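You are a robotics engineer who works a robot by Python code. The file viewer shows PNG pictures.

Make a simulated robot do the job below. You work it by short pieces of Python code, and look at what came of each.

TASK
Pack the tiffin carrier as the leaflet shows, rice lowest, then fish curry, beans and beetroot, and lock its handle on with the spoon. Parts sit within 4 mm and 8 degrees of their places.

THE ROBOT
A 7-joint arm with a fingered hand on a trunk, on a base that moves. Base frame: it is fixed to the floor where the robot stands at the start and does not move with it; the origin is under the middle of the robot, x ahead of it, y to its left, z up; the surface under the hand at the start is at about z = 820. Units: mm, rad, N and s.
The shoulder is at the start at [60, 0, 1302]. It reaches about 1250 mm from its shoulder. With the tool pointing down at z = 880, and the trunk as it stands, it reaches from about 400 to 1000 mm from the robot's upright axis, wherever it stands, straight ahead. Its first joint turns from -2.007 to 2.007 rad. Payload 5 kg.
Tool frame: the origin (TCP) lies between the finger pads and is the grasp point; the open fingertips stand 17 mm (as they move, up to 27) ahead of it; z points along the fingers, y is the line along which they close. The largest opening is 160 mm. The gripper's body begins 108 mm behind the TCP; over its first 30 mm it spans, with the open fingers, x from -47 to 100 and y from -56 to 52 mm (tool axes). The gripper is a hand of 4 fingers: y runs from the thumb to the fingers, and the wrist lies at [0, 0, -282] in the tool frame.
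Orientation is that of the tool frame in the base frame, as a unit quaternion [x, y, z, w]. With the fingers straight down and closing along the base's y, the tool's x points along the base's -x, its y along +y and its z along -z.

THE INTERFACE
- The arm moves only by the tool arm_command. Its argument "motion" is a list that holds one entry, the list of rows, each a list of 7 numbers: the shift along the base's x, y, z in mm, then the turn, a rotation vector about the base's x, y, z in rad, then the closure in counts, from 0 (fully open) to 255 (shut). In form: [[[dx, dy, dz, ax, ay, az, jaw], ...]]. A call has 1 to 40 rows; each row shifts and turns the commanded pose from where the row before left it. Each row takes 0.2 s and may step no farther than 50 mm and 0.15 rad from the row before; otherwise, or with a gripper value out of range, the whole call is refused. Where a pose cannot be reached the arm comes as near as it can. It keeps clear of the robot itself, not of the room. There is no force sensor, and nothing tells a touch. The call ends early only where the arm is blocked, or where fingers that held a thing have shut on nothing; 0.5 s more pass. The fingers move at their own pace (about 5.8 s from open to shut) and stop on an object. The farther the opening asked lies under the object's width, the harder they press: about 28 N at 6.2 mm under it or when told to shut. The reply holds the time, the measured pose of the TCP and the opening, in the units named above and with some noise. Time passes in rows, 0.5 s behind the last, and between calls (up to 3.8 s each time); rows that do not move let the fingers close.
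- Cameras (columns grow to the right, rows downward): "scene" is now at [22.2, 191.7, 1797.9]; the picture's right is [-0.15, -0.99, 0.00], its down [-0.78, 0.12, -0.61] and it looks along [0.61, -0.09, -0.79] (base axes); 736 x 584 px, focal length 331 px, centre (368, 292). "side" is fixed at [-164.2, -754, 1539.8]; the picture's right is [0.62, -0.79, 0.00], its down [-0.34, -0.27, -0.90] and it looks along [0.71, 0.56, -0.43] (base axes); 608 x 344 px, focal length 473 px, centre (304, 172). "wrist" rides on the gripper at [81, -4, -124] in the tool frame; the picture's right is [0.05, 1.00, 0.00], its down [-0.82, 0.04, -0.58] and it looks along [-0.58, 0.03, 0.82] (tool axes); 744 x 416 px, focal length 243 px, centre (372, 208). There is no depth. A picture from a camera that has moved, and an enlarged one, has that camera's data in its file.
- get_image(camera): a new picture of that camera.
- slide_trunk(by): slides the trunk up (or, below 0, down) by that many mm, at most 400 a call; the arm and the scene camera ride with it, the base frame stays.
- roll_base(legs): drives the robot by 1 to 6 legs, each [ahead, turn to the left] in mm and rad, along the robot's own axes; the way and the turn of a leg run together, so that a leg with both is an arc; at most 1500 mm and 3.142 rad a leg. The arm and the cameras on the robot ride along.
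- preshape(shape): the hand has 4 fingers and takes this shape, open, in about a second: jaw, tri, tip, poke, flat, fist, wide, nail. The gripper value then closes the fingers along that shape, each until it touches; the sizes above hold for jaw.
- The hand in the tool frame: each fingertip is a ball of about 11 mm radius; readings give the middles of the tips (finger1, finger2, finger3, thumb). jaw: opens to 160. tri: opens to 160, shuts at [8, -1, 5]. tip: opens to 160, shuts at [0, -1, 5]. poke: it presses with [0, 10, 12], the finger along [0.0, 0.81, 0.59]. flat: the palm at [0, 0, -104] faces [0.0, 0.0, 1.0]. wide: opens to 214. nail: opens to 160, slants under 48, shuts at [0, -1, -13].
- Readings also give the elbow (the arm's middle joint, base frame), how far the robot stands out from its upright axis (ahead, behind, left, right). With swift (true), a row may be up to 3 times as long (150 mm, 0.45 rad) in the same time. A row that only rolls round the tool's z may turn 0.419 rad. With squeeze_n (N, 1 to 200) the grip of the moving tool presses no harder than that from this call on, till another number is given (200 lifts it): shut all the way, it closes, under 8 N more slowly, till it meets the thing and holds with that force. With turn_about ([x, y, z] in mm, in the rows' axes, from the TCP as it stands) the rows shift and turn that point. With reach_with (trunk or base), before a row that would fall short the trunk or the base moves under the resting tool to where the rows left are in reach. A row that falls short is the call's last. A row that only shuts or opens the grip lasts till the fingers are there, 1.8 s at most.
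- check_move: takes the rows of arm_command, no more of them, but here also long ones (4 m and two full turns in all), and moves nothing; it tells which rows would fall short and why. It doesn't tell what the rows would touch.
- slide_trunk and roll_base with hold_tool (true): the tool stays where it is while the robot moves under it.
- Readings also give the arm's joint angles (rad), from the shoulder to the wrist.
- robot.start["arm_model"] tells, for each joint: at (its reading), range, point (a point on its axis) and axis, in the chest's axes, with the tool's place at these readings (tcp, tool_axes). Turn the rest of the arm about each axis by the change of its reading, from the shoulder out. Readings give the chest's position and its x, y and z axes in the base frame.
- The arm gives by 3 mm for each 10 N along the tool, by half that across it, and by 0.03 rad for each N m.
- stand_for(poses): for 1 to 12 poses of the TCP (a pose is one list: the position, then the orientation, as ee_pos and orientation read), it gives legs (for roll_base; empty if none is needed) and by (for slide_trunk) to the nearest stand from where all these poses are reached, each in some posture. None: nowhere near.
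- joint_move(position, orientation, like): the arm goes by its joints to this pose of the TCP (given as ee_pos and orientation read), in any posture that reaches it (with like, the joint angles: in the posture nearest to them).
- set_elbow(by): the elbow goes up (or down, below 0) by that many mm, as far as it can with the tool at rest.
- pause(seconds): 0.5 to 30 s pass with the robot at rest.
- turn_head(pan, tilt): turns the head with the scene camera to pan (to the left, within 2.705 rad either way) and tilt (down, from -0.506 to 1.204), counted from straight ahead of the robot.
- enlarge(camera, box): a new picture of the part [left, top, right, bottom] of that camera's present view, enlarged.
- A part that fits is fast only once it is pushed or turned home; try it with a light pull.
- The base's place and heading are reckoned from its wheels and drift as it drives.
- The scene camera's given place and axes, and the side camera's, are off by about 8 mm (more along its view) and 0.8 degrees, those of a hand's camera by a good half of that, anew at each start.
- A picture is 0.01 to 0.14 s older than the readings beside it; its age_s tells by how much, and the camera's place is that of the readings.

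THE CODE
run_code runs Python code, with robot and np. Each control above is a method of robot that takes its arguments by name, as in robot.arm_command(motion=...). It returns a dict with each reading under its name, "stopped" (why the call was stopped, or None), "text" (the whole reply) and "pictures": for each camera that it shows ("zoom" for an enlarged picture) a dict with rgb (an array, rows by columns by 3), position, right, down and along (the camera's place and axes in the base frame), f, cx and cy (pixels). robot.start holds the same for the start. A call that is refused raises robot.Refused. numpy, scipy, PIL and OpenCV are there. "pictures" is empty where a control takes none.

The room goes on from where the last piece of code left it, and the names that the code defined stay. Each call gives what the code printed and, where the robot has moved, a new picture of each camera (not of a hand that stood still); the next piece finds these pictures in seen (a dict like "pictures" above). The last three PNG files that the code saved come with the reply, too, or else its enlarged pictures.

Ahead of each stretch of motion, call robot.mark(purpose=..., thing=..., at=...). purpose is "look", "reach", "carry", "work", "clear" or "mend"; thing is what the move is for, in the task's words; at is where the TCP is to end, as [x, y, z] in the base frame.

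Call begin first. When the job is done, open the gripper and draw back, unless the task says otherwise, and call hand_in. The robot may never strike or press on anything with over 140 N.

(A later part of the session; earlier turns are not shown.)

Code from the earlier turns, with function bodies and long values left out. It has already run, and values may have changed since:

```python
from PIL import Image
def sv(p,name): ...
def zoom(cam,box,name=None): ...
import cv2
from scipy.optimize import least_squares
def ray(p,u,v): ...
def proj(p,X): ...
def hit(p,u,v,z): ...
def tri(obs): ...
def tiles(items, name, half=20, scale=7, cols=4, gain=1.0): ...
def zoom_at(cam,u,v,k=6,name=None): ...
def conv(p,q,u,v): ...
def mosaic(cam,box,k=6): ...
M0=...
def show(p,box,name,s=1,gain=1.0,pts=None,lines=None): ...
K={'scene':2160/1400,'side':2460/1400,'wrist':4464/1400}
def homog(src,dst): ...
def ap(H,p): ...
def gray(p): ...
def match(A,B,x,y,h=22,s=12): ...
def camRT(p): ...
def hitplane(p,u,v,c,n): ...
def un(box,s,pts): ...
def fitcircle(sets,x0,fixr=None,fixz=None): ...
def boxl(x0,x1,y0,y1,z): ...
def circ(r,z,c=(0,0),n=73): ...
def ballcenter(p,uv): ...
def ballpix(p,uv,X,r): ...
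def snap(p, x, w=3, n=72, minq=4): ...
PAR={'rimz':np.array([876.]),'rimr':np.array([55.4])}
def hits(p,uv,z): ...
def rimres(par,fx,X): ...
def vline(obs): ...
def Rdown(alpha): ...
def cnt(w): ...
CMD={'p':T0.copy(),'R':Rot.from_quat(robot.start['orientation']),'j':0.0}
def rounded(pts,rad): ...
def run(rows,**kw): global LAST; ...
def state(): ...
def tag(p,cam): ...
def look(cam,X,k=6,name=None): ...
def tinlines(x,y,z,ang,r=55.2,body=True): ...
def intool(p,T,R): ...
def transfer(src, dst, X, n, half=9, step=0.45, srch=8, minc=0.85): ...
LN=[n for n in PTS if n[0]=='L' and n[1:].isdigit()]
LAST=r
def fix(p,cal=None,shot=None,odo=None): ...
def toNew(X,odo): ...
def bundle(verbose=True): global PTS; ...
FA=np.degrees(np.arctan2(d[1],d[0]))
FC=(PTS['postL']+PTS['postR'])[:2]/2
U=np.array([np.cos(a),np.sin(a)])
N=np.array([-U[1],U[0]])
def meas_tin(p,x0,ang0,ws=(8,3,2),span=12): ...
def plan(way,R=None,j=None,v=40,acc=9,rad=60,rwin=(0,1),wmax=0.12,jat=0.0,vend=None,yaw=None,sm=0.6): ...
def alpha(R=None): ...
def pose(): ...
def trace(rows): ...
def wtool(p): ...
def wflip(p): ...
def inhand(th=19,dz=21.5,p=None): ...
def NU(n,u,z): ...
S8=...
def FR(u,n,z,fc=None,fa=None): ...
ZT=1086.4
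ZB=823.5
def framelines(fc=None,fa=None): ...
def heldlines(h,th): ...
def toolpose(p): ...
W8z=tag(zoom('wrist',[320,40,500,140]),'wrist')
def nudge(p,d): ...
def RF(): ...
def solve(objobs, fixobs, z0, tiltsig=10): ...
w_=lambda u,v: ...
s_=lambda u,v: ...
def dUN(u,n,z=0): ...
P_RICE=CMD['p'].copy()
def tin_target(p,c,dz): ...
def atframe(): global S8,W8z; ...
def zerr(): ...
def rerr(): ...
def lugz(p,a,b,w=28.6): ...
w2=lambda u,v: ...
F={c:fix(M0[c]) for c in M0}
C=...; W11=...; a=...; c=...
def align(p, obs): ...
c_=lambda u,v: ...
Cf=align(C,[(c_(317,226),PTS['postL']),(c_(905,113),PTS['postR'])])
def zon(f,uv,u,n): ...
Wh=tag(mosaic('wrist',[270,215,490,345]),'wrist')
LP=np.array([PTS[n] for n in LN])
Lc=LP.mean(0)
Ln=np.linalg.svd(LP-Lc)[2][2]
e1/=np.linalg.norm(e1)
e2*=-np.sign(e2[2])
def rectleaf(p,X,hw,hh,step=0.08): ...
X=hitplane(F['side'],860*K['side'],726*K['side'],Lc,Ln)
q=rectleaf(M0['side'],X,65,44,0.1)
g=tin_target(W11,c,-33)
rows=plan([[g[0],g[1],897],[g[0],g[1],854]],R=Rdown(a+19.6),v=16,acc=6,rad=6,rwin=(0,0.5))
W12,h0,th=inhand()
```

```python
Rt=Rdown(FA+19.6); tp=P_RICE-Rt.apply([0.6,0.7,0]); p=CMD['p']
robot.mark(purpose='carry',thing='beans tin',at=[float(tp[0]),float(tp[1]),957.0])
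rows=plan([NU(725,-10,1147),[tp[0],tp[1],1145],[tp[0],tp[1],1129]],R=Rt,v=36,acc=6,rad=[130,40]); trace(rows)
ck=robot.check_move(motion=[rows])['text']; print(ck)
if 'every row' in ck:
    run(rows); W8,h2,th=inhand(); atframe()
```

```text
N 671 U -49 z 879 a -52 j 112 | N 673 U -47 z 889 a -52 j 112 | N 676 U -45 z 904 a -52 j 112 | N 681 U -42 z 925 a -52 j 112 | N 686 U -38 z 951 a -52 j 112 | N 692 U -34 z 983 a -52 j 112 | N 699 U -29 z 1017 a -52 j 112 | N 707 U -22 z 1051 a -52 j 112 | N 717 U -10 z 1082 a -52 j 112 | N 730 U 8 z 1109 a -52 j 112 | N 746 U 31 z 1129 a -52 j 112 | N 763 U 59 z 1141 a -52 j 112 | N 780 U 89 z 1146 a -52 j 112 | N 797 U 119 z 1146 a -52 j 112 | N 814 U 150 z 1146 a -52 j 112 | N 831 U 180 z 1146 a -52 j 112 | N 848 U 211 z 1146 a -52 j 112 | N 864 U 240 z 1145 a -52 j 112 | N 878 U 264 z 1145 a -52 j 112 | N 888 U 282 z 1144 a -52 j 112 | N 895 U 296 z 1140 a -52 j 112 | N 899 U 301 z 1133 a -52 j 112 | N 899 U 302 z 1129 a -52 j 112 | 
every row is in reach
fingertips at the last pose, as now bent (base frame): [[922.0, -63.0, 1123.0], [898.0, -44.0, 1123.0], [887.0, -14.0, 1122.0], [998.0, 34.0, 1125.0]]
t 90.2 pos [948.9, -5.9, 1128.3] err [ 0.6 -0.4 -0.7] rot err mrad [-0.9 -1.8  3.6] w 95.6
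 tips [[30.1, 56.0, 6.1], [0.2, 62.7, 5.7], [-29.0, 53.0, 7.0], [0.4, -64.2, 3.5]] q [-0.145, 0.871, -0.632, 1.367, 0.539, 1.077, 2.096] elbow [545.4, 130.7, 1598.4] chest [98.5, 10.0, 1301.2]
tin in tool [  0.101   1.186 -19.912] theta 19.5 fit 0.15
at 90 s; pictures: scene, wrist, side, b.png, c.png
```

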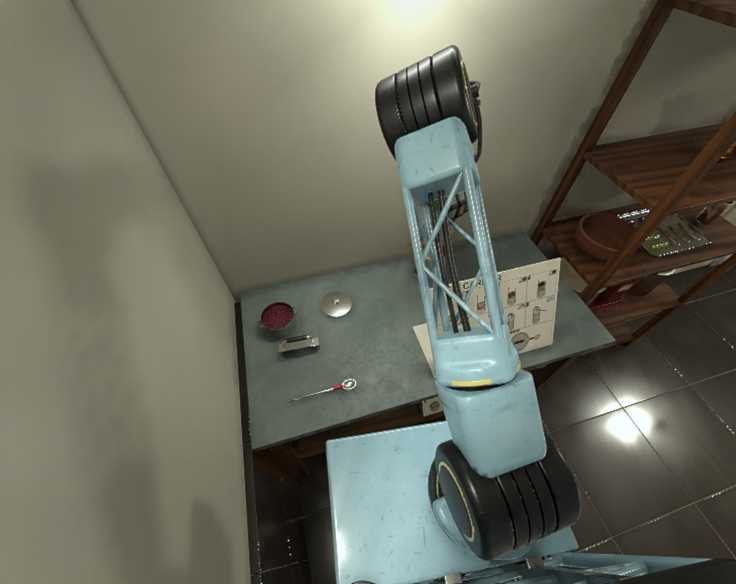

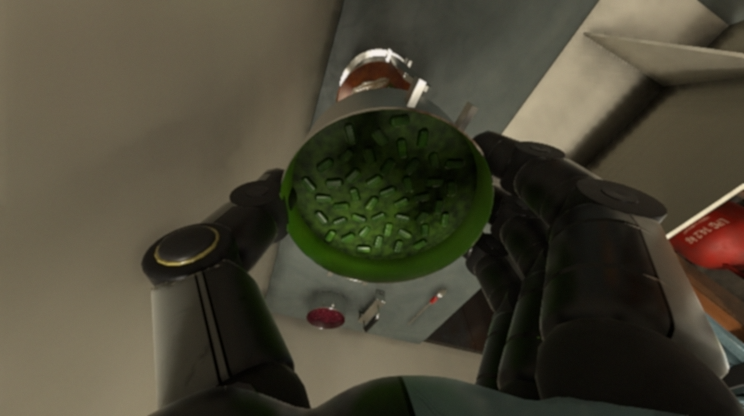

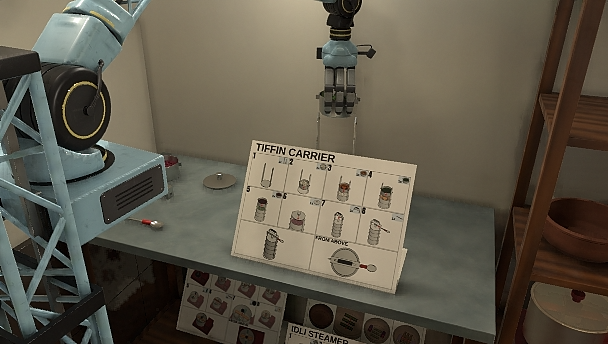

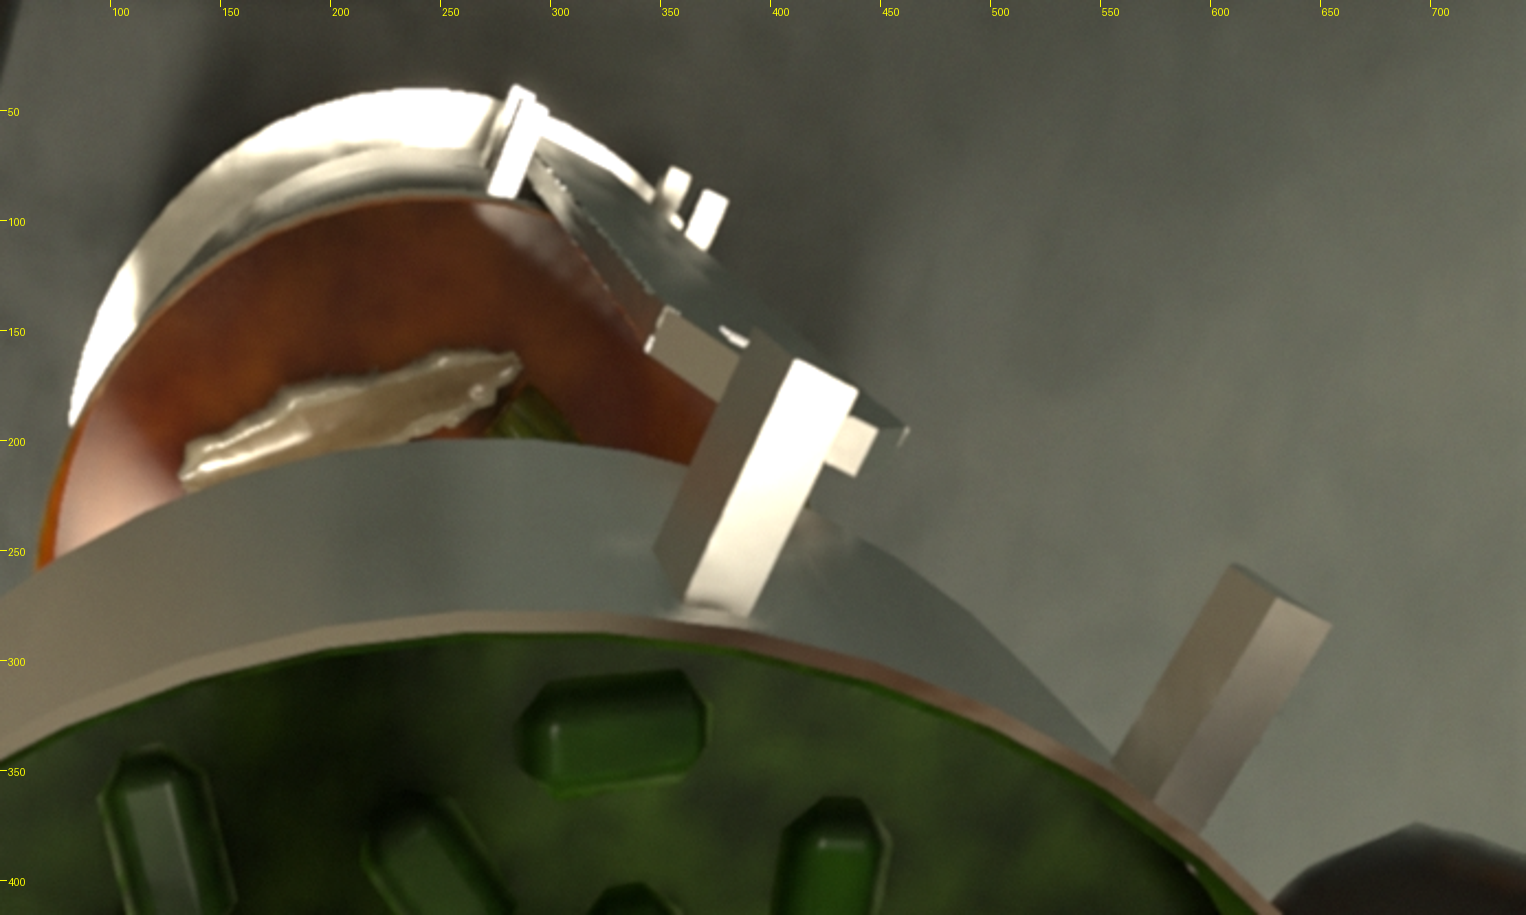

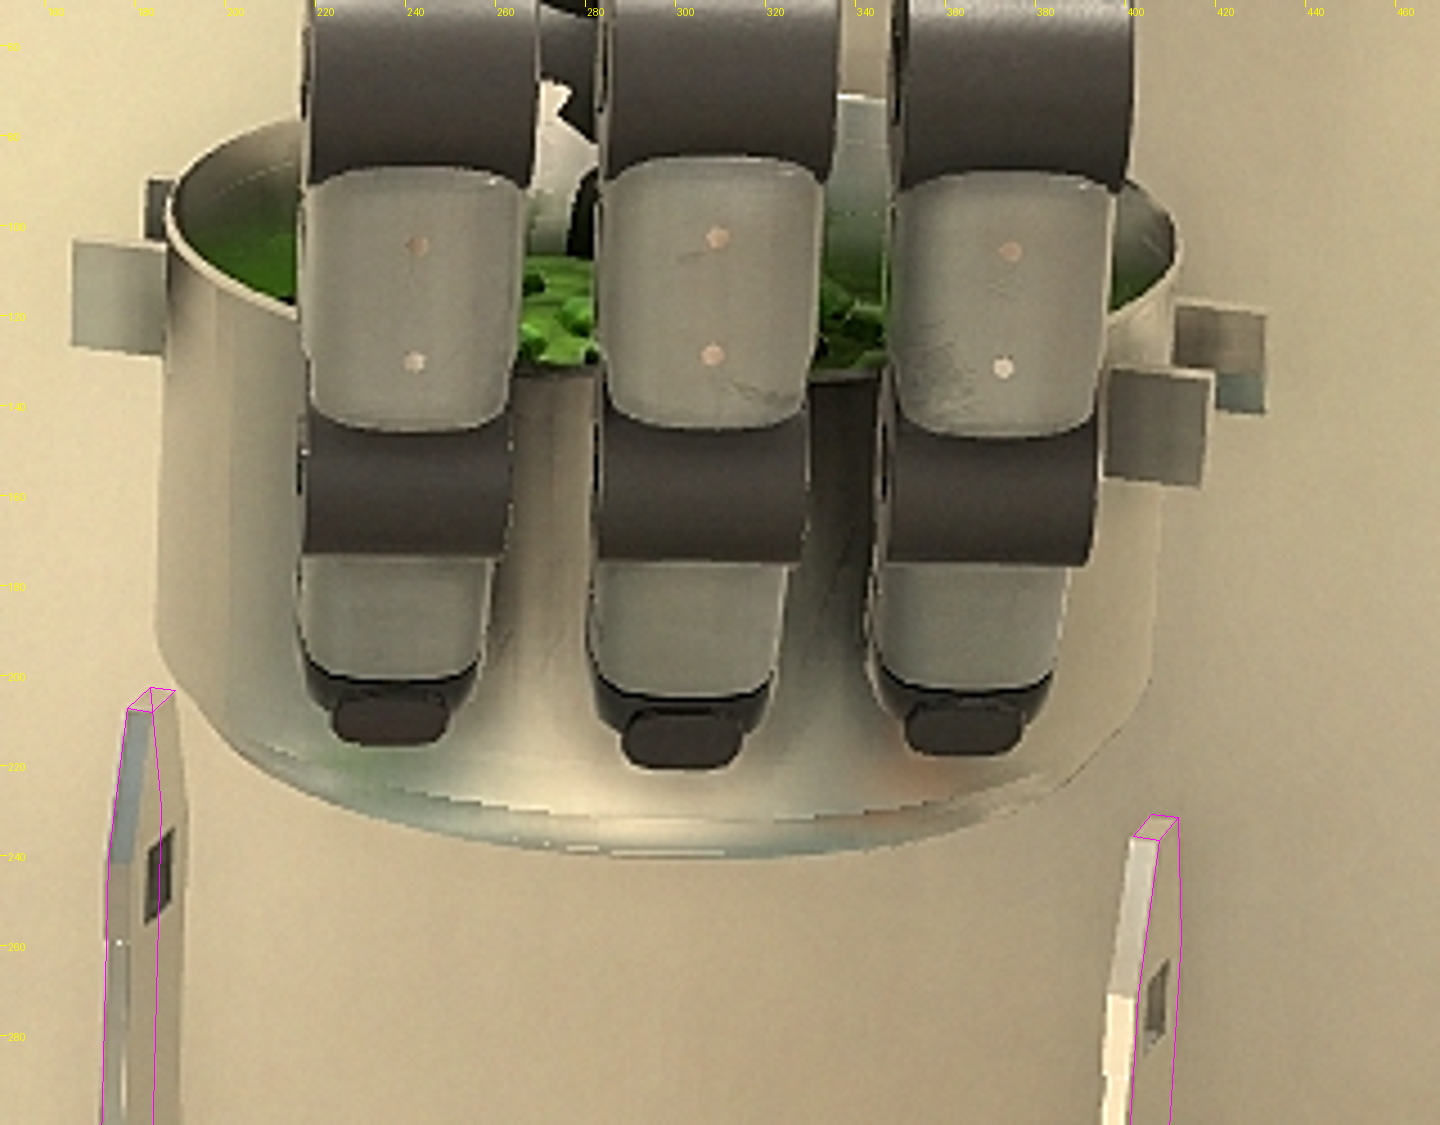

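```python
fo=[(W8z,w_(879,430),FR(59.5,-4,ZT),1.5),(W8z,w_(855,477),FR(56.5,-4,ZT),1.5),(W8z,w_(667,307),FR(59.5,9.5,ZT-17.5),2),(W8z,w_(644,351),FR(56.5,9.5,ZT-17.5),2),(W8z,w_(909,428),FR(59.5,-9.5,ZT-17.5),2),(W8z,w_(610,168),FR(59.5,-9,ZB),2.5)]
oo=[(W8z,w_(794,358),(64,14.3,-5),2),(W8z,w_(859,389),(64,11.2,-5),2),(W8z,w_(1277,597),(64,-11.2,-5),2),(W8z,w_(1333,625),(64,-14.3,-5),2),
(S8,s_(73,241),(-64,-14.3,-5),.6),(S8,s_(71,346),(-64,-14.3,-18),.6),(S8,s_(1209,379),(64,-14.3,-5),.6),(S8,s_(1202,488),(64,-14.3,-18),.6),(S8,s_(1268,308),(64,14.3,-5),.6),(S8,s_(1266,414),(64,14.3,-18),.6)]
x=solve(oo,fo,1148)
if abs(x[0])<2 and abs(x[1])<2.5:
    zf=978.0-(x[2]-CMD['p'][2])-1.3; print(zf)
    p=CMD['p']+dUN(-x[0]+0.05*x[4],-x[1])
    robot.mark(purpose='carry',thing='beans tin',at=[float(p[0]),float(p[1]),float(zf)])
    run(plan([[p[0],p[1],1125],[p[0],p[1],zf]],v=12,acc=3,vend=2.2,rad=2))
    W9z=tag(zoom('wrist',[320,40,500,140]),'wrist'); show(W9z,[50,0,744,416],'b.png',s=2,gain=1.5)
    S9=look('side',[*FC,1075]); show(S9,[150,20,490,344],'c.png',s=3,gain=2,lines=[proj(fix(S9),l) for l in framelines()])
```

```text
u,n,z,rot [   0.07    0.4  1147.73    0.72    6.49   -1.43] +- [0.1 0.4 0.2 7.  2.5 5. ] cam [ 0.9  0.3 -2.2  0.3 -0.6  0.6]
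res [ 0.3  0.3 -0.5  0.2  0.1  0.1 -0.1 -0.  -0.1 -1.7 -0.6  1.9 -0.  -1.3
 -0.4  1.8  2.3 -2.  -0.1  1.5 -0.4 -0.1  0.1 -0.8  1.   0.7  2.   0.4
 -2.4 -1.5  0.2  0.9]
957.9673890880113
t 94.2 pos [948.0, -4.2, 958.8] err [-0.   1.7  0.8] rot err mrad [-1.8  0.9  3.6] w 95.6
 tips [[30.1, 56.0, 6.1], [0.2, 62.7, 5.7], [-29.0, 53.0, 7.0], [0.4, -64.2, 3.5]] q [-0.096, 1.061, -0.538, 1.389, 0.627, 0.864, 2.042] elbow [600.2, 130.8, 1514.7] chest [98.5, 10.0, 1301.2]
at 94 s; pictures: scene, wrist, side, b.png, c.png
```

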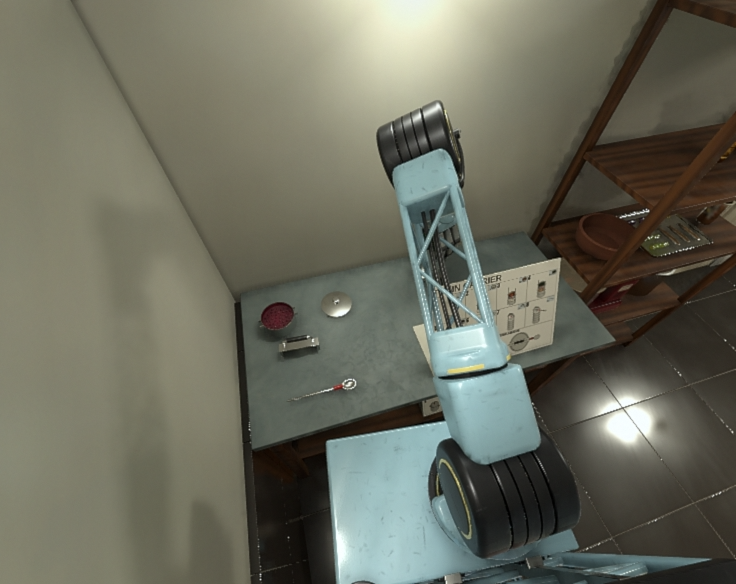

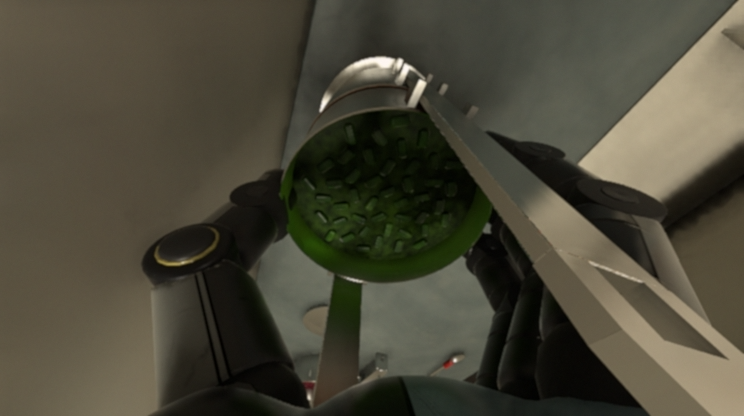

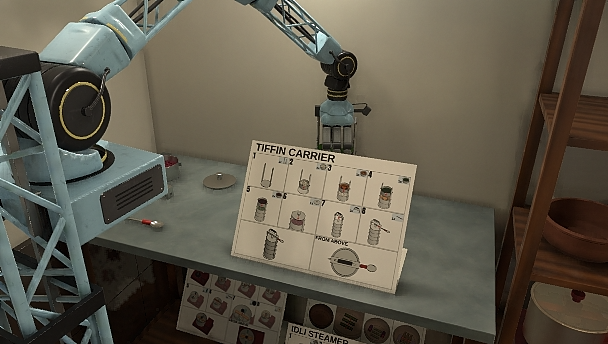

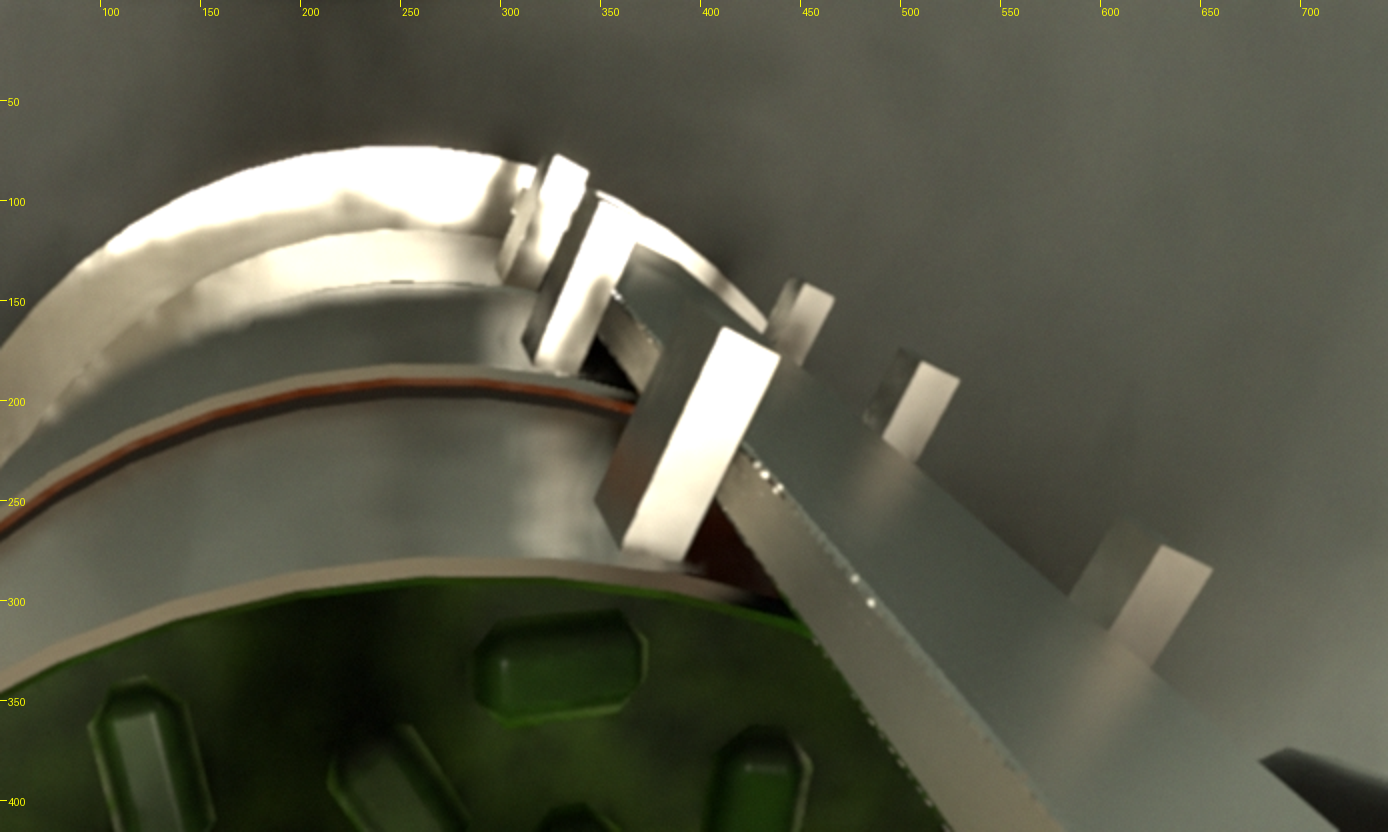

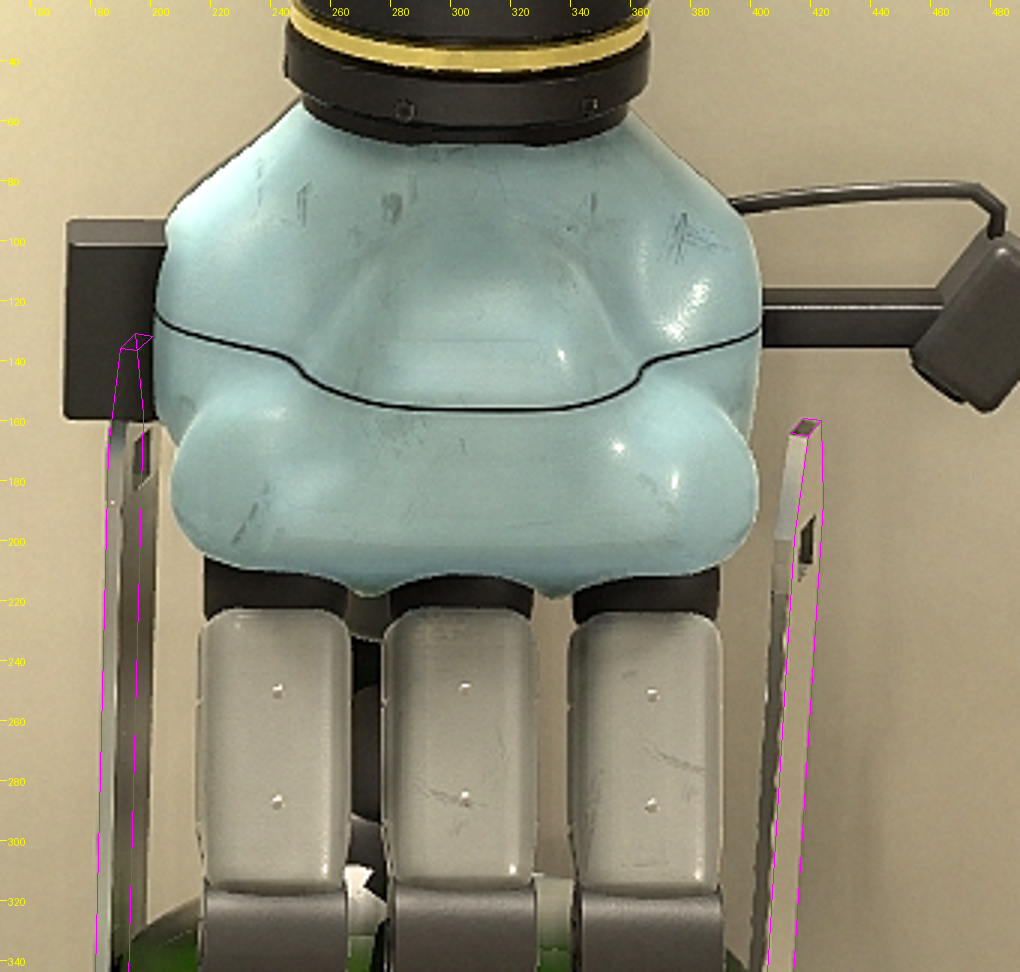

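```python
def lugs(p,prs):
    f=fix(p); out=[]
    for a,b in prs:
        z=lugz(p,w2(*a),w2(*b)); A=hits(f,[w2(*a),w2(*b)],z); q=A.mean(0)[:2]-FC; d=A[0]-A[1]; out.append((q@U,q@N,z,np.degrees(np.arctan2(d[1],d[0]))-90-FA))
    print(np.array(out).round(1))
lugs(W9z,[((723,325),(1213,569)),((600,203),(961,380)),((556,153),(835,297))])
```

```text
[[ 64.7  -3.2 973.4  -0. ]
 [ 65.6  -2.  923.8   0.6]
 [ 65.8  -3.4 873.5  -0.3]]
at 94 s; pictures: none, as the robot has not moved
```

```python
P_BEAN=CMD['p'].copy(); p=CMD['p']; ex,ey=PAR['beet']
robot.mark(purpose='clear',thing='beans tin',at=[float(p[0]),float(p[1]),1120.0])
run([[0,0,0,0,0,0,cnt(118)]]+plan([[p[0],p[1],1120]],v=26,acc=6,vend=12,j=cnt(118)))
W10e=tag(zoom('wrist',[270,35,500,175]),'wrist'); print(meas_tin(W10e,[*FC,978],FA))
robot.mark(purpose='reach',thing='beetroot tin',at=[float(ex),float(ey),854.0])
rows=plan([NU(850,60,1125),[ex,ey,1040],[ex,ey,925]],R=Rdown(-61.2+19.6),j=cnt(128),rad=[100,100],jat=0.3,rwin=(0.2,0.9)); trace(rows)
ck=robot.check_move(motion=[rows])['text']; print(ck)
if 'every row' in ck:
    run(rows)
    W11=tag(zoom('wrist',[220,50,550,235]),'wrist'); c,a,e=meas_tin(W11,[ex,ey,874.5],-61.2); print(c,a,e)
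    show(W11,[150,0,600,416],'a.png',s=2,gain=1.3,lines=[proj(fix(W11),l) for l in tinlines(*c,a,body=False)])
    C=look('scene',[*FC,950]); show(C,[200,60,540,520],'b.png',s=3,gain=1.8)
```

```text
t 97.8 pos [948.1, -5.0, 1120.1] err [0.1 0.9 0.1] rot err mrad [-0.9 -1.8  3.6] w 119.1
 tips [[29.9, 69.7, 5.8], [0.5, 70.0, 6.1], [-30.3, 70.2, 6.4], [-0.3, -72.1, 4.2]] q [-0.14, 0.874, -0.618, 1.377, 0.534, 1.058, 2.1] elbow [552.6, 130.4, 1594.5] chest [98.3, 10.1, 1301.1]
(array([948.907,  -6.594, 977.518]), np.float64(-71.65965595948116), np.float64(0.08))
N 897 U 296 z 1120 a -52 j 67 | N 895 U 282 z 1120 a -52 j 67 | N 890 U 260 z 1121 a -52 j 67 | N 884 U 228 z 1122 a -52 j 67 | N 876 U 191 z 1122 a -52 j 67 | N 869 U 154 z 1123 a -52 j 67 | N 862 U 116 z 1123 a -51 j 67 | N 855 U 79 z 1120 a -51 j 51 | N 849 U 42 z 1116 a -50 j 51 | N 843 U 4 z 1110 a -49 j 51 | N 838 U -32 z 1102 a -48 j 51 | N 834 U -69 z 1092 a -47 j 51 | N 829 U -106 z 1083 a -46 j 51 | N 824 U -142 z 1074 a -45 j 51 | N 820 U -179 z 1065 a -44 j 51 | N 815 U -215 z 1052 a -43 j 51 | N 811 U -245 z 1030 a -42 j 51 | N 808 U -266 z 999 a -42 j 51 | N 807 U -275 z 969 a -42 j 51 | N 807 U -277 z 946 a -42 j 51 | N 807 U -277 z 931 a -42 j 51 | N 807 U -277 z 925 a -42 j 51 | 
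every row is in reach
fingertips at the last pose, as now bent (base frame): [[656.0, 444.0, 918.0], [633.0, 464.0, 918.0], [611.0, 484.0, 917.0], [727.0, 570.0, 921.0]]
t 102.7 pos [679.0, 516.3, 925.0] err [-0.6  0.2  0. ] rot err mrad [ 1.2 -2.6  0.3] w 126.4
 tips [[29.4, 73.4, 6.4], [-0.2, 74.2, 6.1], [-29.9, 73.5, 7.0], [0.4, -77.2, 4.1]] q [-0.878, 0.99, -0.45, 1.62, 0.616, 0.675, 2.604] elbow [384.5, 395.5, 1543.5] chest [98.3, 10.1, 1301.2]
[680.178 516.469 872.871] -60.500000000000725 0.11
at 103 s; pictures: scene, wrist, side, a.png, b.png
```

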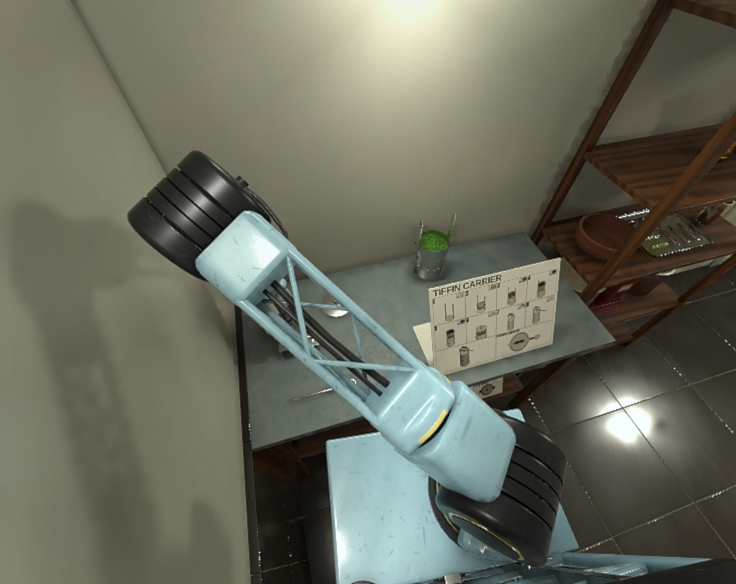

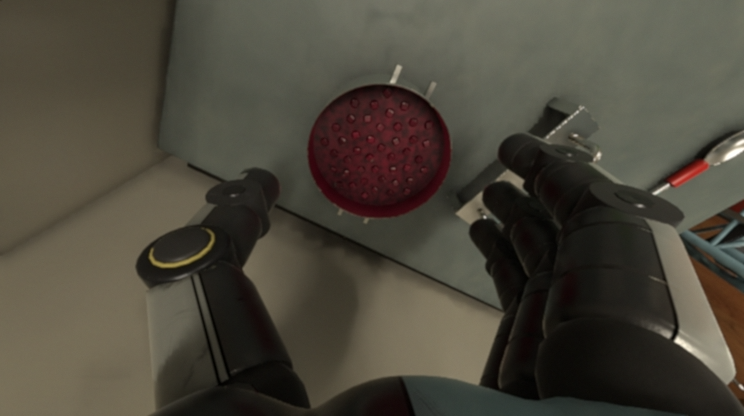

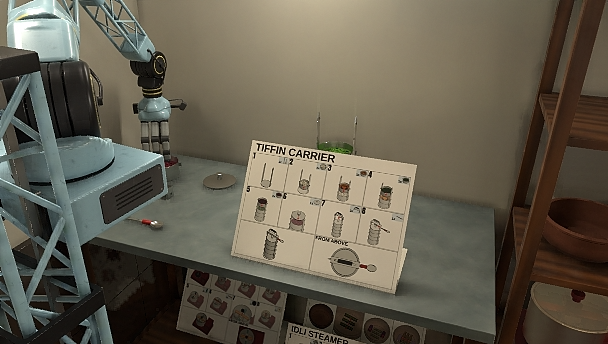

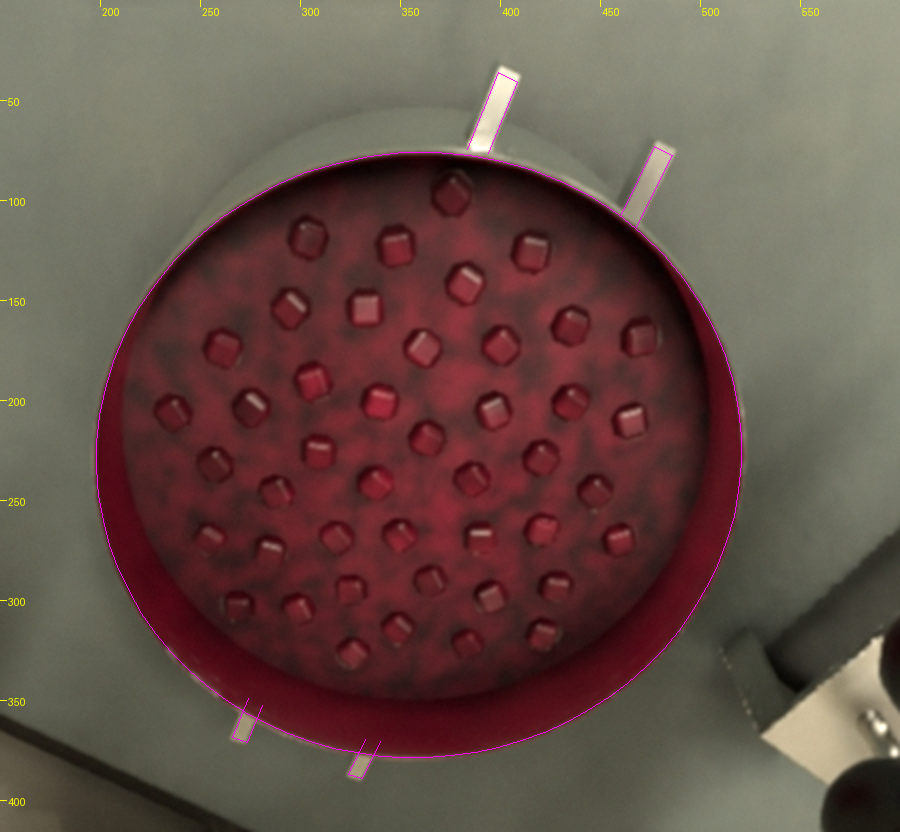

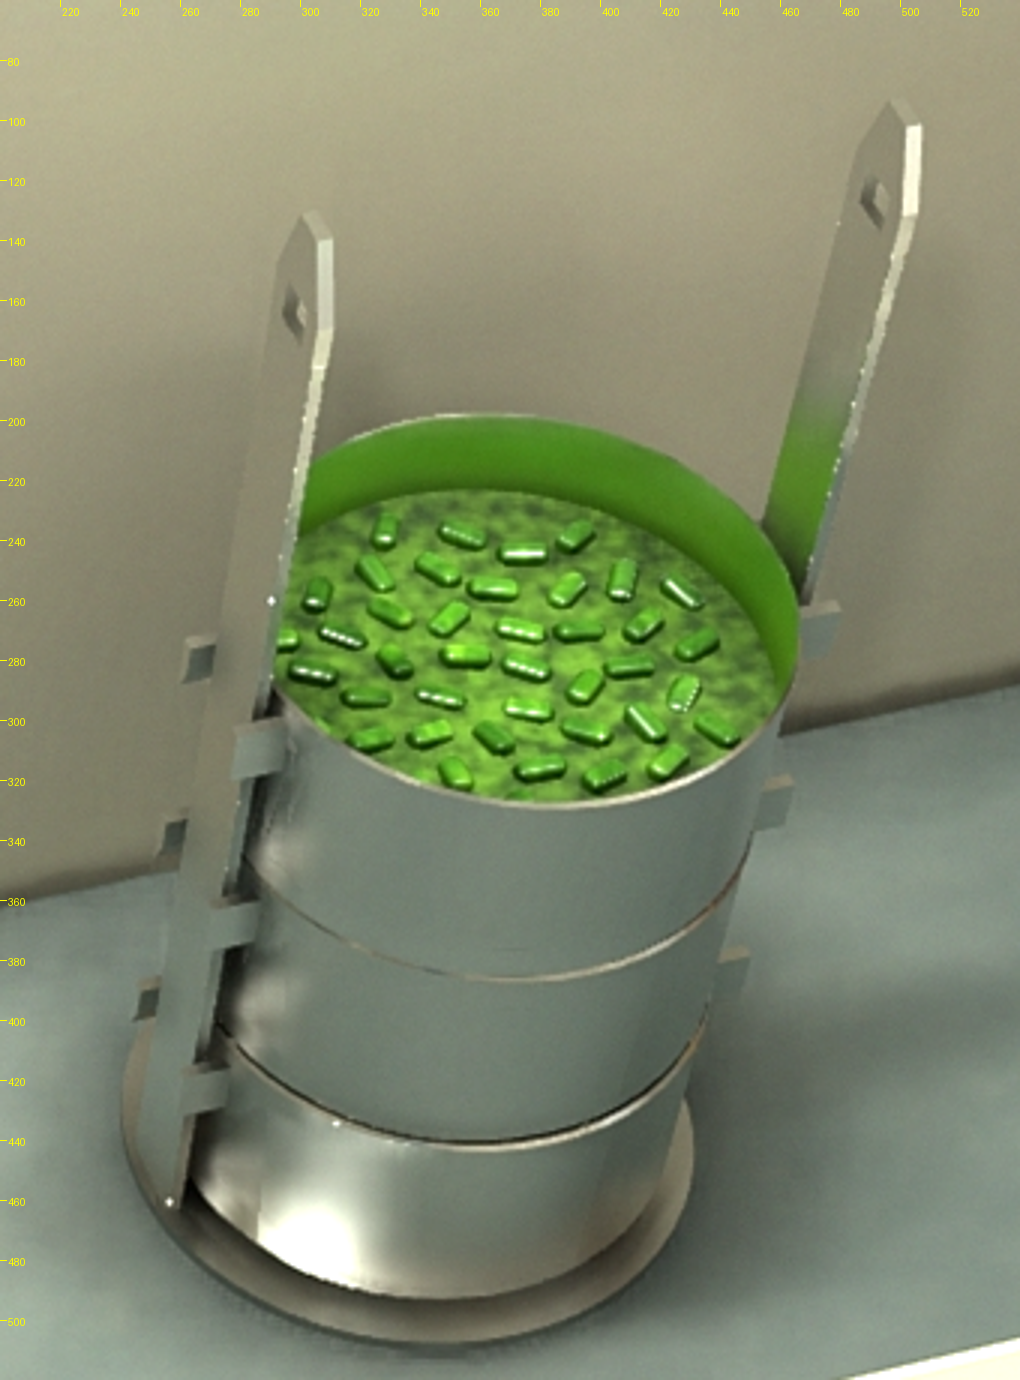

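```python
Ws=tag(mosaic('wrist',[630,110,744,205]),'wrist')
g=tin_target(W11,c,-51)
robot.mark(purpose='reach',thing='beetroot tin',at=[float(g[0]),float(g[1]),853.5])
rows=plan([[g[0],g[1],905],[g[0],g[1],853.5]],R=Rdown(a+19.6),v=18,acc=6,rad=8,rwin=(0,0.5))
run(rows+[[0,0,0,0,0,0,cnt(100)],[0,0,0,0,0,0,cnt(90)]],squeeze_n=28)
W12,h0,th=inhand()
if 93<LAST['gripper_width']<104 and np.linalg.norm(h0[:2])<5:
    robot.mark(purpose='carry',thing='beetroot tin',at=[float(P_RICE[0]),float(P_RICE[1]),1007.0])
    p=CMD['p']; run(plan([[p[0],p[1],875]],v=9,acc=3,vend=5))
    W12,h1,th=inhand()
    if np.linalg.norm(h1-h0)<1.5:
        Rt=Rdown(FA+th); tp=P_BEAN-Rt.apply([h1[0]-0.1,h1[1]-1.2,0]); p=CMD['p']
        rows=plan([[p[0],p[1],1040],NU(850,50,1147),[tp[0],tp[1],1145],[tp[0],tp[1],1129]],R=Rt,v=38,acc=6,rad=[100,100,40],rwin=(0.15,0.8)); trace(rows)
        ck=robot.check_move(motion=[rows])['text']; print(ck)
        if 'every row' in ck:
            run(rows); W8,h2,th=inhand(); atframe()
```

```text
tool-rel [679.62  517.703 872.987] world [680.178 516.469 872.871]
t 106.3 pos [680.2, 517.4, 851.2] err [ 0.3  0.3 -2.3] rot err mrad [-3.3 -3.1 -3.7] w 96.6
 tips [[29.5, 56.1, 6.3], [-0.7, 62.5, 6.3], [-29.9, 54.8, 7.3], [0.8, -63.7, 3.9]] q [-0.846, 1.1, -0.403, 1.573, 0.651, 0.607, 2.576] elbow [407.2, 411.3, 1494.6] chest [98.4, 10.4, 1301.2]
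tin in tool [ -0.773   1.705 -22.073] theta 19.3 fit 0.14
t 107.5 pos [680.3, 517.2, 874.5] err [ 0.4  0.1 -0.5] rot err mrad [-1.4 -3.7 -5.6] w 96.6
 tips [[30.3, 56.0, 6.7], [-0.7, 62.5, 6.3], [-29.9, 54.8, 7.3], [0.8, -63.7, 3.9]] q [-0.855, 1.065, -0.415, 1.59, 0.642, 0.625, 2.58] elbow [401.8, 405.4, 1510.3] chest [98.4, 10.7, 1301.1]
tin in tool [ -0.878   1.605 -22.172] theta 19.4 fit 0.12
N 808 U -278 z 879 a -41 j 112 | N 808 U -278 z 889 a -41 j 112 | N 808 U -278 z 905 a -41 j 112 | N 808 U -278 z 927 a -41 j 112 | N 808 U -278 z 955 a -41 j 112 | N 808 U -272 z 988 a -41 j 112 | N 811 U -256 z 1021 a -41 j 112 | N 814 U -230 z 1048 a -42 j 112 | N 818 U -197 z 1066 a -43 j 112 | N 823 U -162 z 1078 a -44 j 112 | N 827 U -127 z 1089 a -45 j 112 | N 832 U -91 z 1101 a -46 j 112 | N 836 U -56 z 1112 a -47 j 112 | N 841 U -20 z 1123 a -48 j 112 | N 846 U 15 z 1132 a -49 j 112 | N 852 U 52 z 1139 a -50 j 112 | N 858 U 88 z 1144 a -51 j 112 | N 865 U 125 z 1146 a -52 j 112 | N 872 U 162 z 1146 a -52 j 112 | N 879 U 199 z 1146 a -52 j 112 | N 885 U 232 z 1146 a -52 j 112 | N 891 U 259 z 1145 a -52 j 112 | N 895 U 281 z 1144 a -52 j 112 | N 898 U 296 z 1140 a -52 j 112 | N 899 U 302 z 1133 a -52 j 112 | N 899 U 303 z 1129 a -52 j 112 | 
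every row is in reach
fingertips at the last pose, as now bent (base frame): [[923.0, -64.0, 1123.0], [899.0, -45.0, 1123.0], [887.0, -16.0, 1122.0], [999.0, 33.0, 1125.0]]
t 113.1 pos [949.6, -7.7, 1128.1] err [ 0.7 -1.3 -0.9] rot err mrad [-0.   0.  -3.6] w 96.6
 tips [[30.3, 56.0, 6.7], [-0.7, 62.5, 6.3], [-29.9, 54.8, 7.3], [0.8, -63.7, 3.9]] q [-0.136, 0.867, -0.618, 1.367, 0.527, 1.072, 2.114] elbow [547.0, 130.5, 1595.8] chest [98.6, 10.0, 1301.2]
tin in tool [ -0.786   1.536 -21.741] theta 19.5 fit 0.21
at 113 s; pictures: scene, wrist, side, b.png, c.png
```

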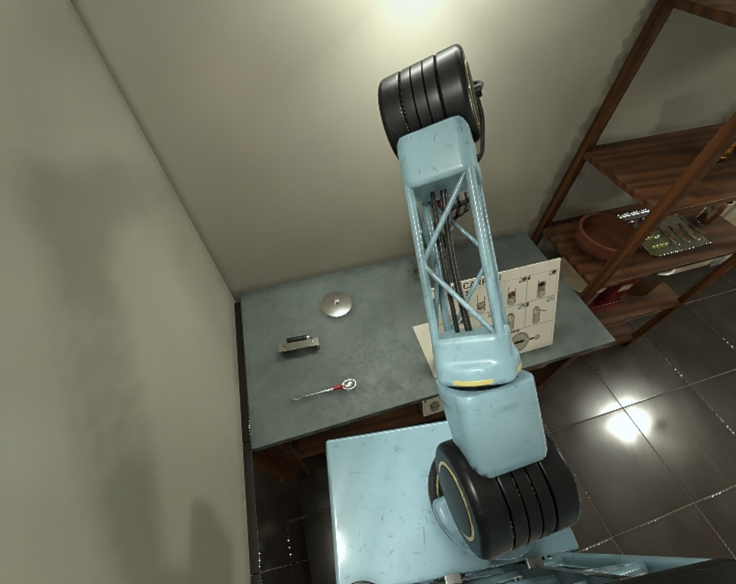

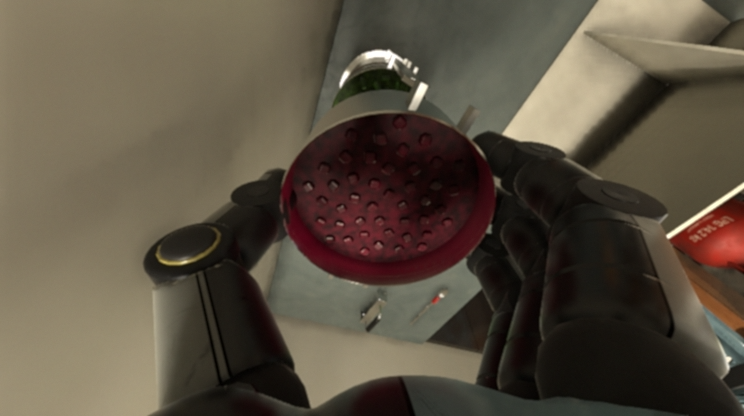

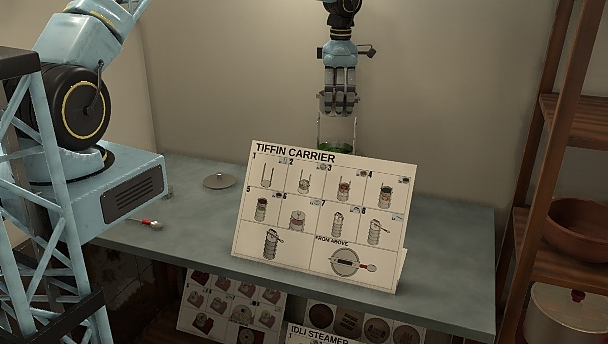

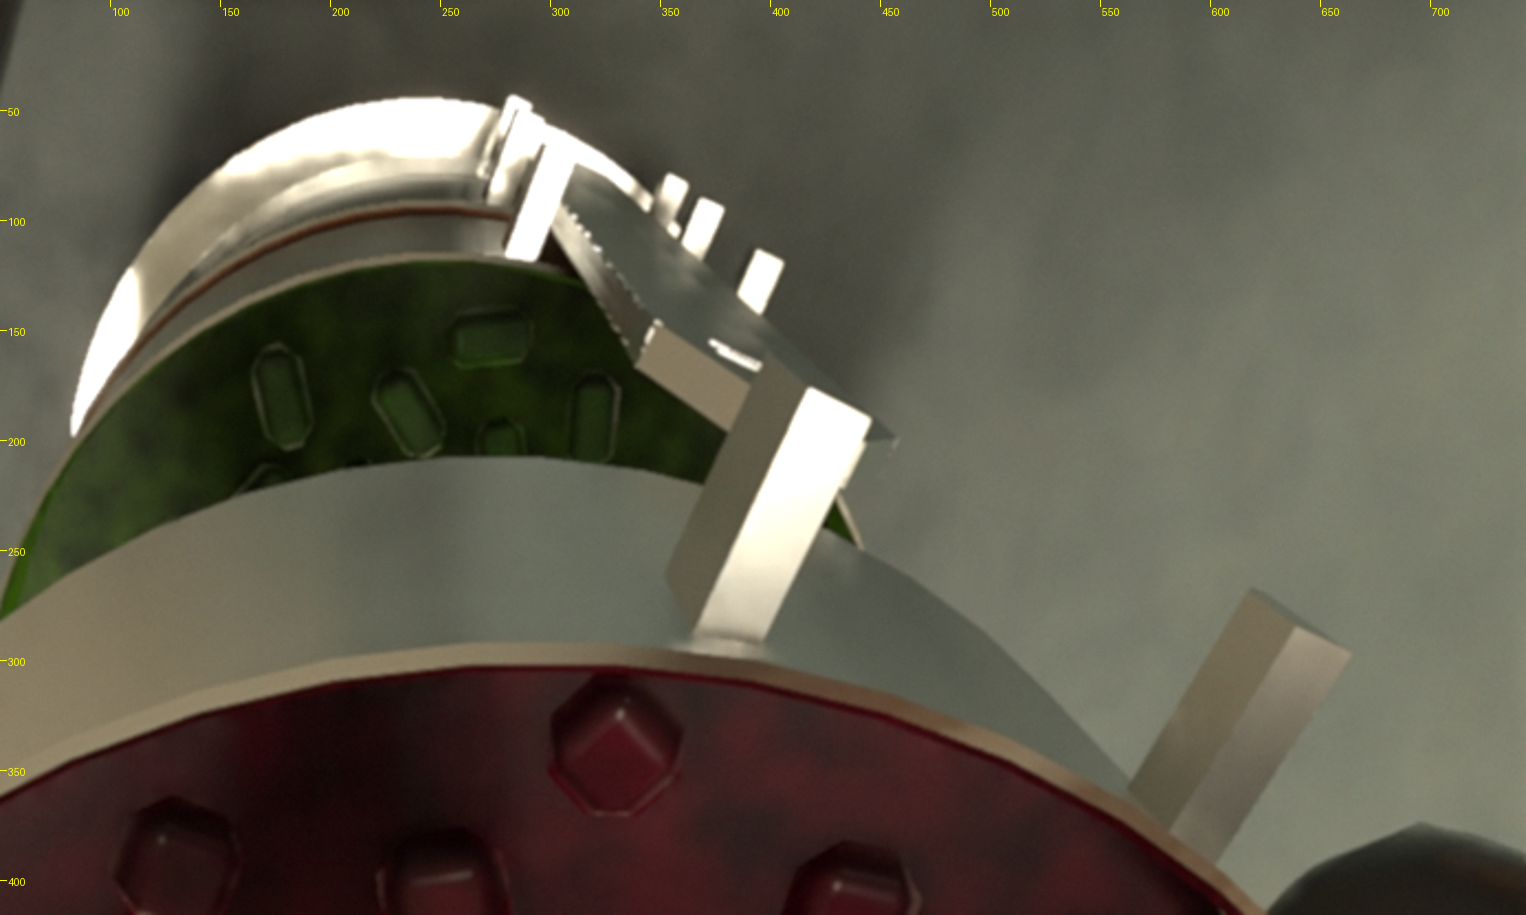

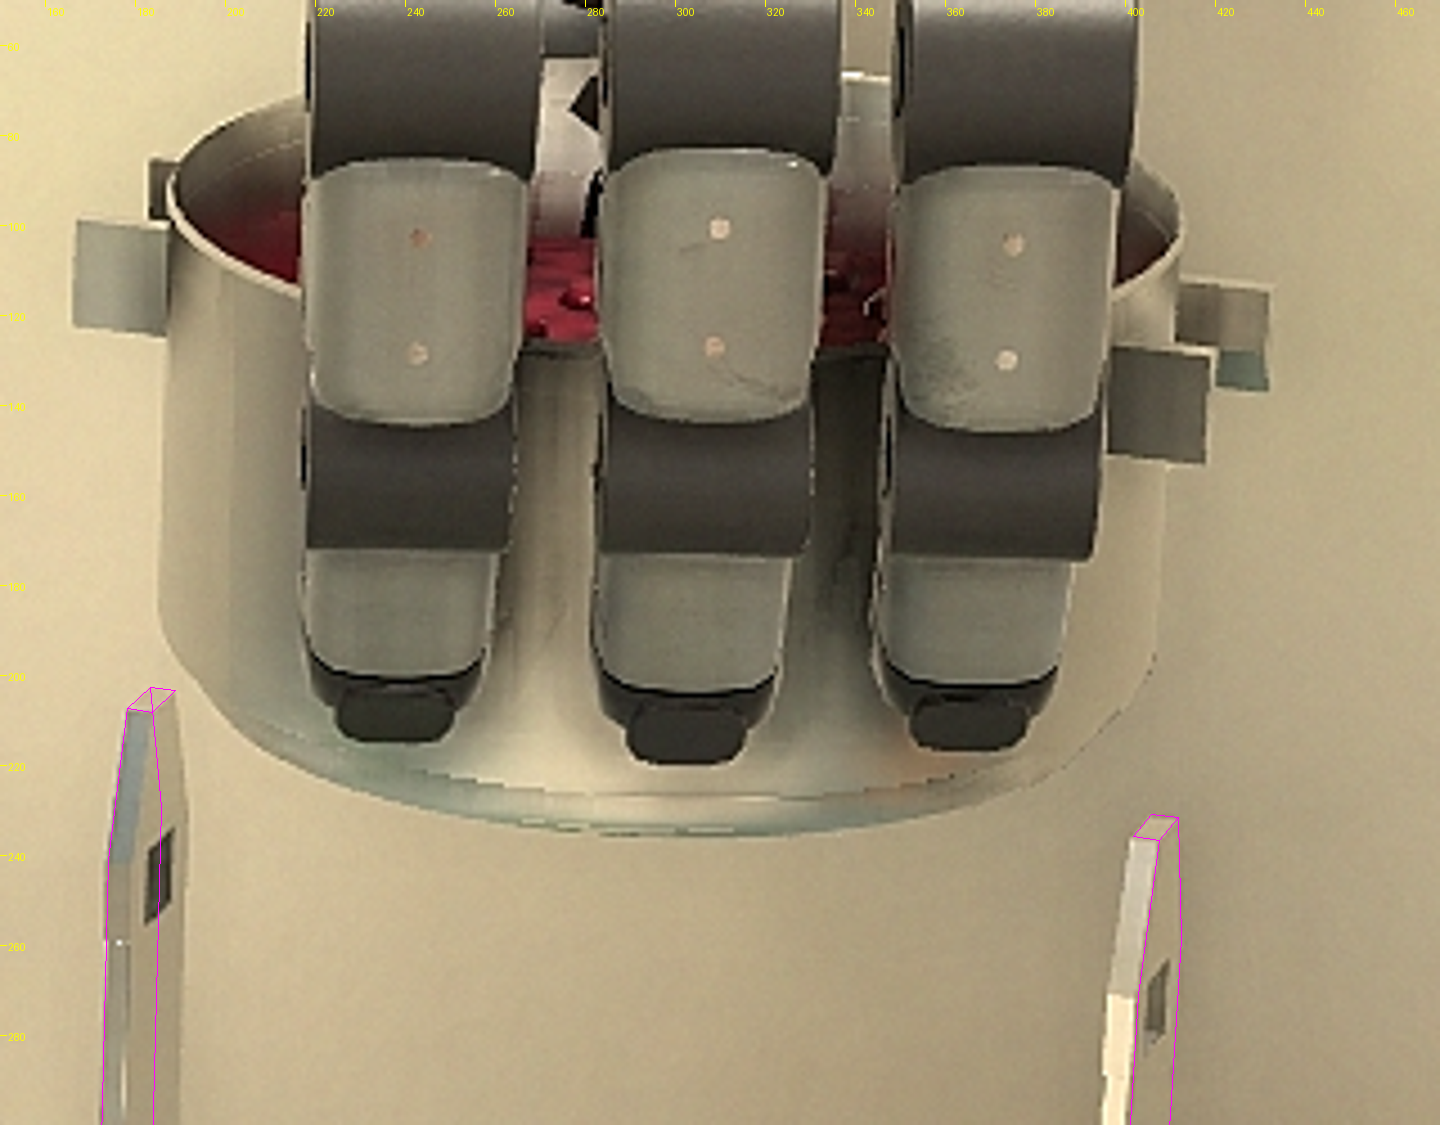

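```python
fo=[(W8z,w_(866,441),FR(59.5,-4,ZT),1.5),(W8z,w_(844,489),FR(56.5,-4,ZT),1.5),(W8z,w_(659,321),FR(59.5,9.5,ZT-17.5),2),(W8z,w_(636,366),FR(56.5,9.5,ZT-17.5),2),(W8z,w_(899,438),FR(59.5,-9.5,ZT-17.5),2),(W8z,w_(608,180),FR(59.5,-9,ZB),2.5)]
oo=[(W8z,w_(807,386),(64,14.3,-5),2),(W8z,w_(873,418),(64,11.2,-5),2),(W8z,w_(1296,626),(64,-11.2,-5),2),(W8z,w_(1353,654),(64,-14.3,-5),2),
(S8,s_(76,220),(-64,-14.3,-5),.6),(S8,s_(72,326),(-64,-14.3,-18),.6),(S8,s_(1210,356),(64,-14.3,-5),.6),(S8,s_(1206,465),(64,-14.3,-18),.6),(S8,s_(1272,285),(64,14.3,-5),.6),(S8,s_(1270,391),(64,14.3,-18),.6)]
x=solve(oo,fo,1148)
if abs(x[0])<2 and abs(x[1])<2.5:
    zf=1028.0-(x[2]-CMD['p'][2])-1.3; print(zf)
    p=CMD['p']+dUN(-x[0]+0.05*x[4]-0.2,-x[1]-0.2)
    robot.mark(purpose='carry',thing='beetroot tin',at=[float(p[0]),float(p[1]),float(zf)])
    run(plan([[p[0],p[1],1125],[p[0],p[1],zf]],v=12,acc=3,vend=2.2,rad=2))
    W9z=tag(zoom('wrist',[320,40,500,140]),'wrist'); show(W9z,[50,0,744,416],'b.png',s=2,gain=1.5)
    S9=look('side',[*FC,1040]); show(S9,[150,20,490,344],'c.png',s=3,gain=2,lines=[proj(fix(S9),l) for l in framelines()+tinlines(*FC,1028,FA,body=False)])
```

```text
u,n,z,rot [   0.43   -0.26 1150.41    2.61    3.5    -6.33] +- [0.1 0.4 0.2 7.  2.5 5. ] cam [ 1.3  1.6 -1.  -0.4 -2.2  0.3]
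res [ 0.1  0.4 -0.7  0.   0.3  0.2  0.1  0.  -0.4 -1.6 -0.   1.7  0.4 -1.3
 -1.   1.9  2.1 -2.  -0.1  1.6 -0.   0.3  0.  -0.8  0.5  0.6  1.6  0.1
 -2.3 -1.3  0.4  0.3]
1005.2908639720738
t 116.5 pos [949.5, -5.7, 1005.0] err [ 0.6  0.3 -0.3] rot err mrad [-1.8  0.9 -1.8] w 96.5
 tips [[30.3, 56.0, 6.7], [-0.7, 62.5, 6.3], [-29.9, 54.8, 7.3], [0.8, -63.7, 3.9]] q [-0.105, 1.002, -0.553, 1.391, 0.588, 0.916, 2.075] elbow [583.7, 128.3, 1539.5] chest [98.5, 10.1, 1301.2]
at 117 s; pictures: scene, wrist, side, b.png, c.png
```

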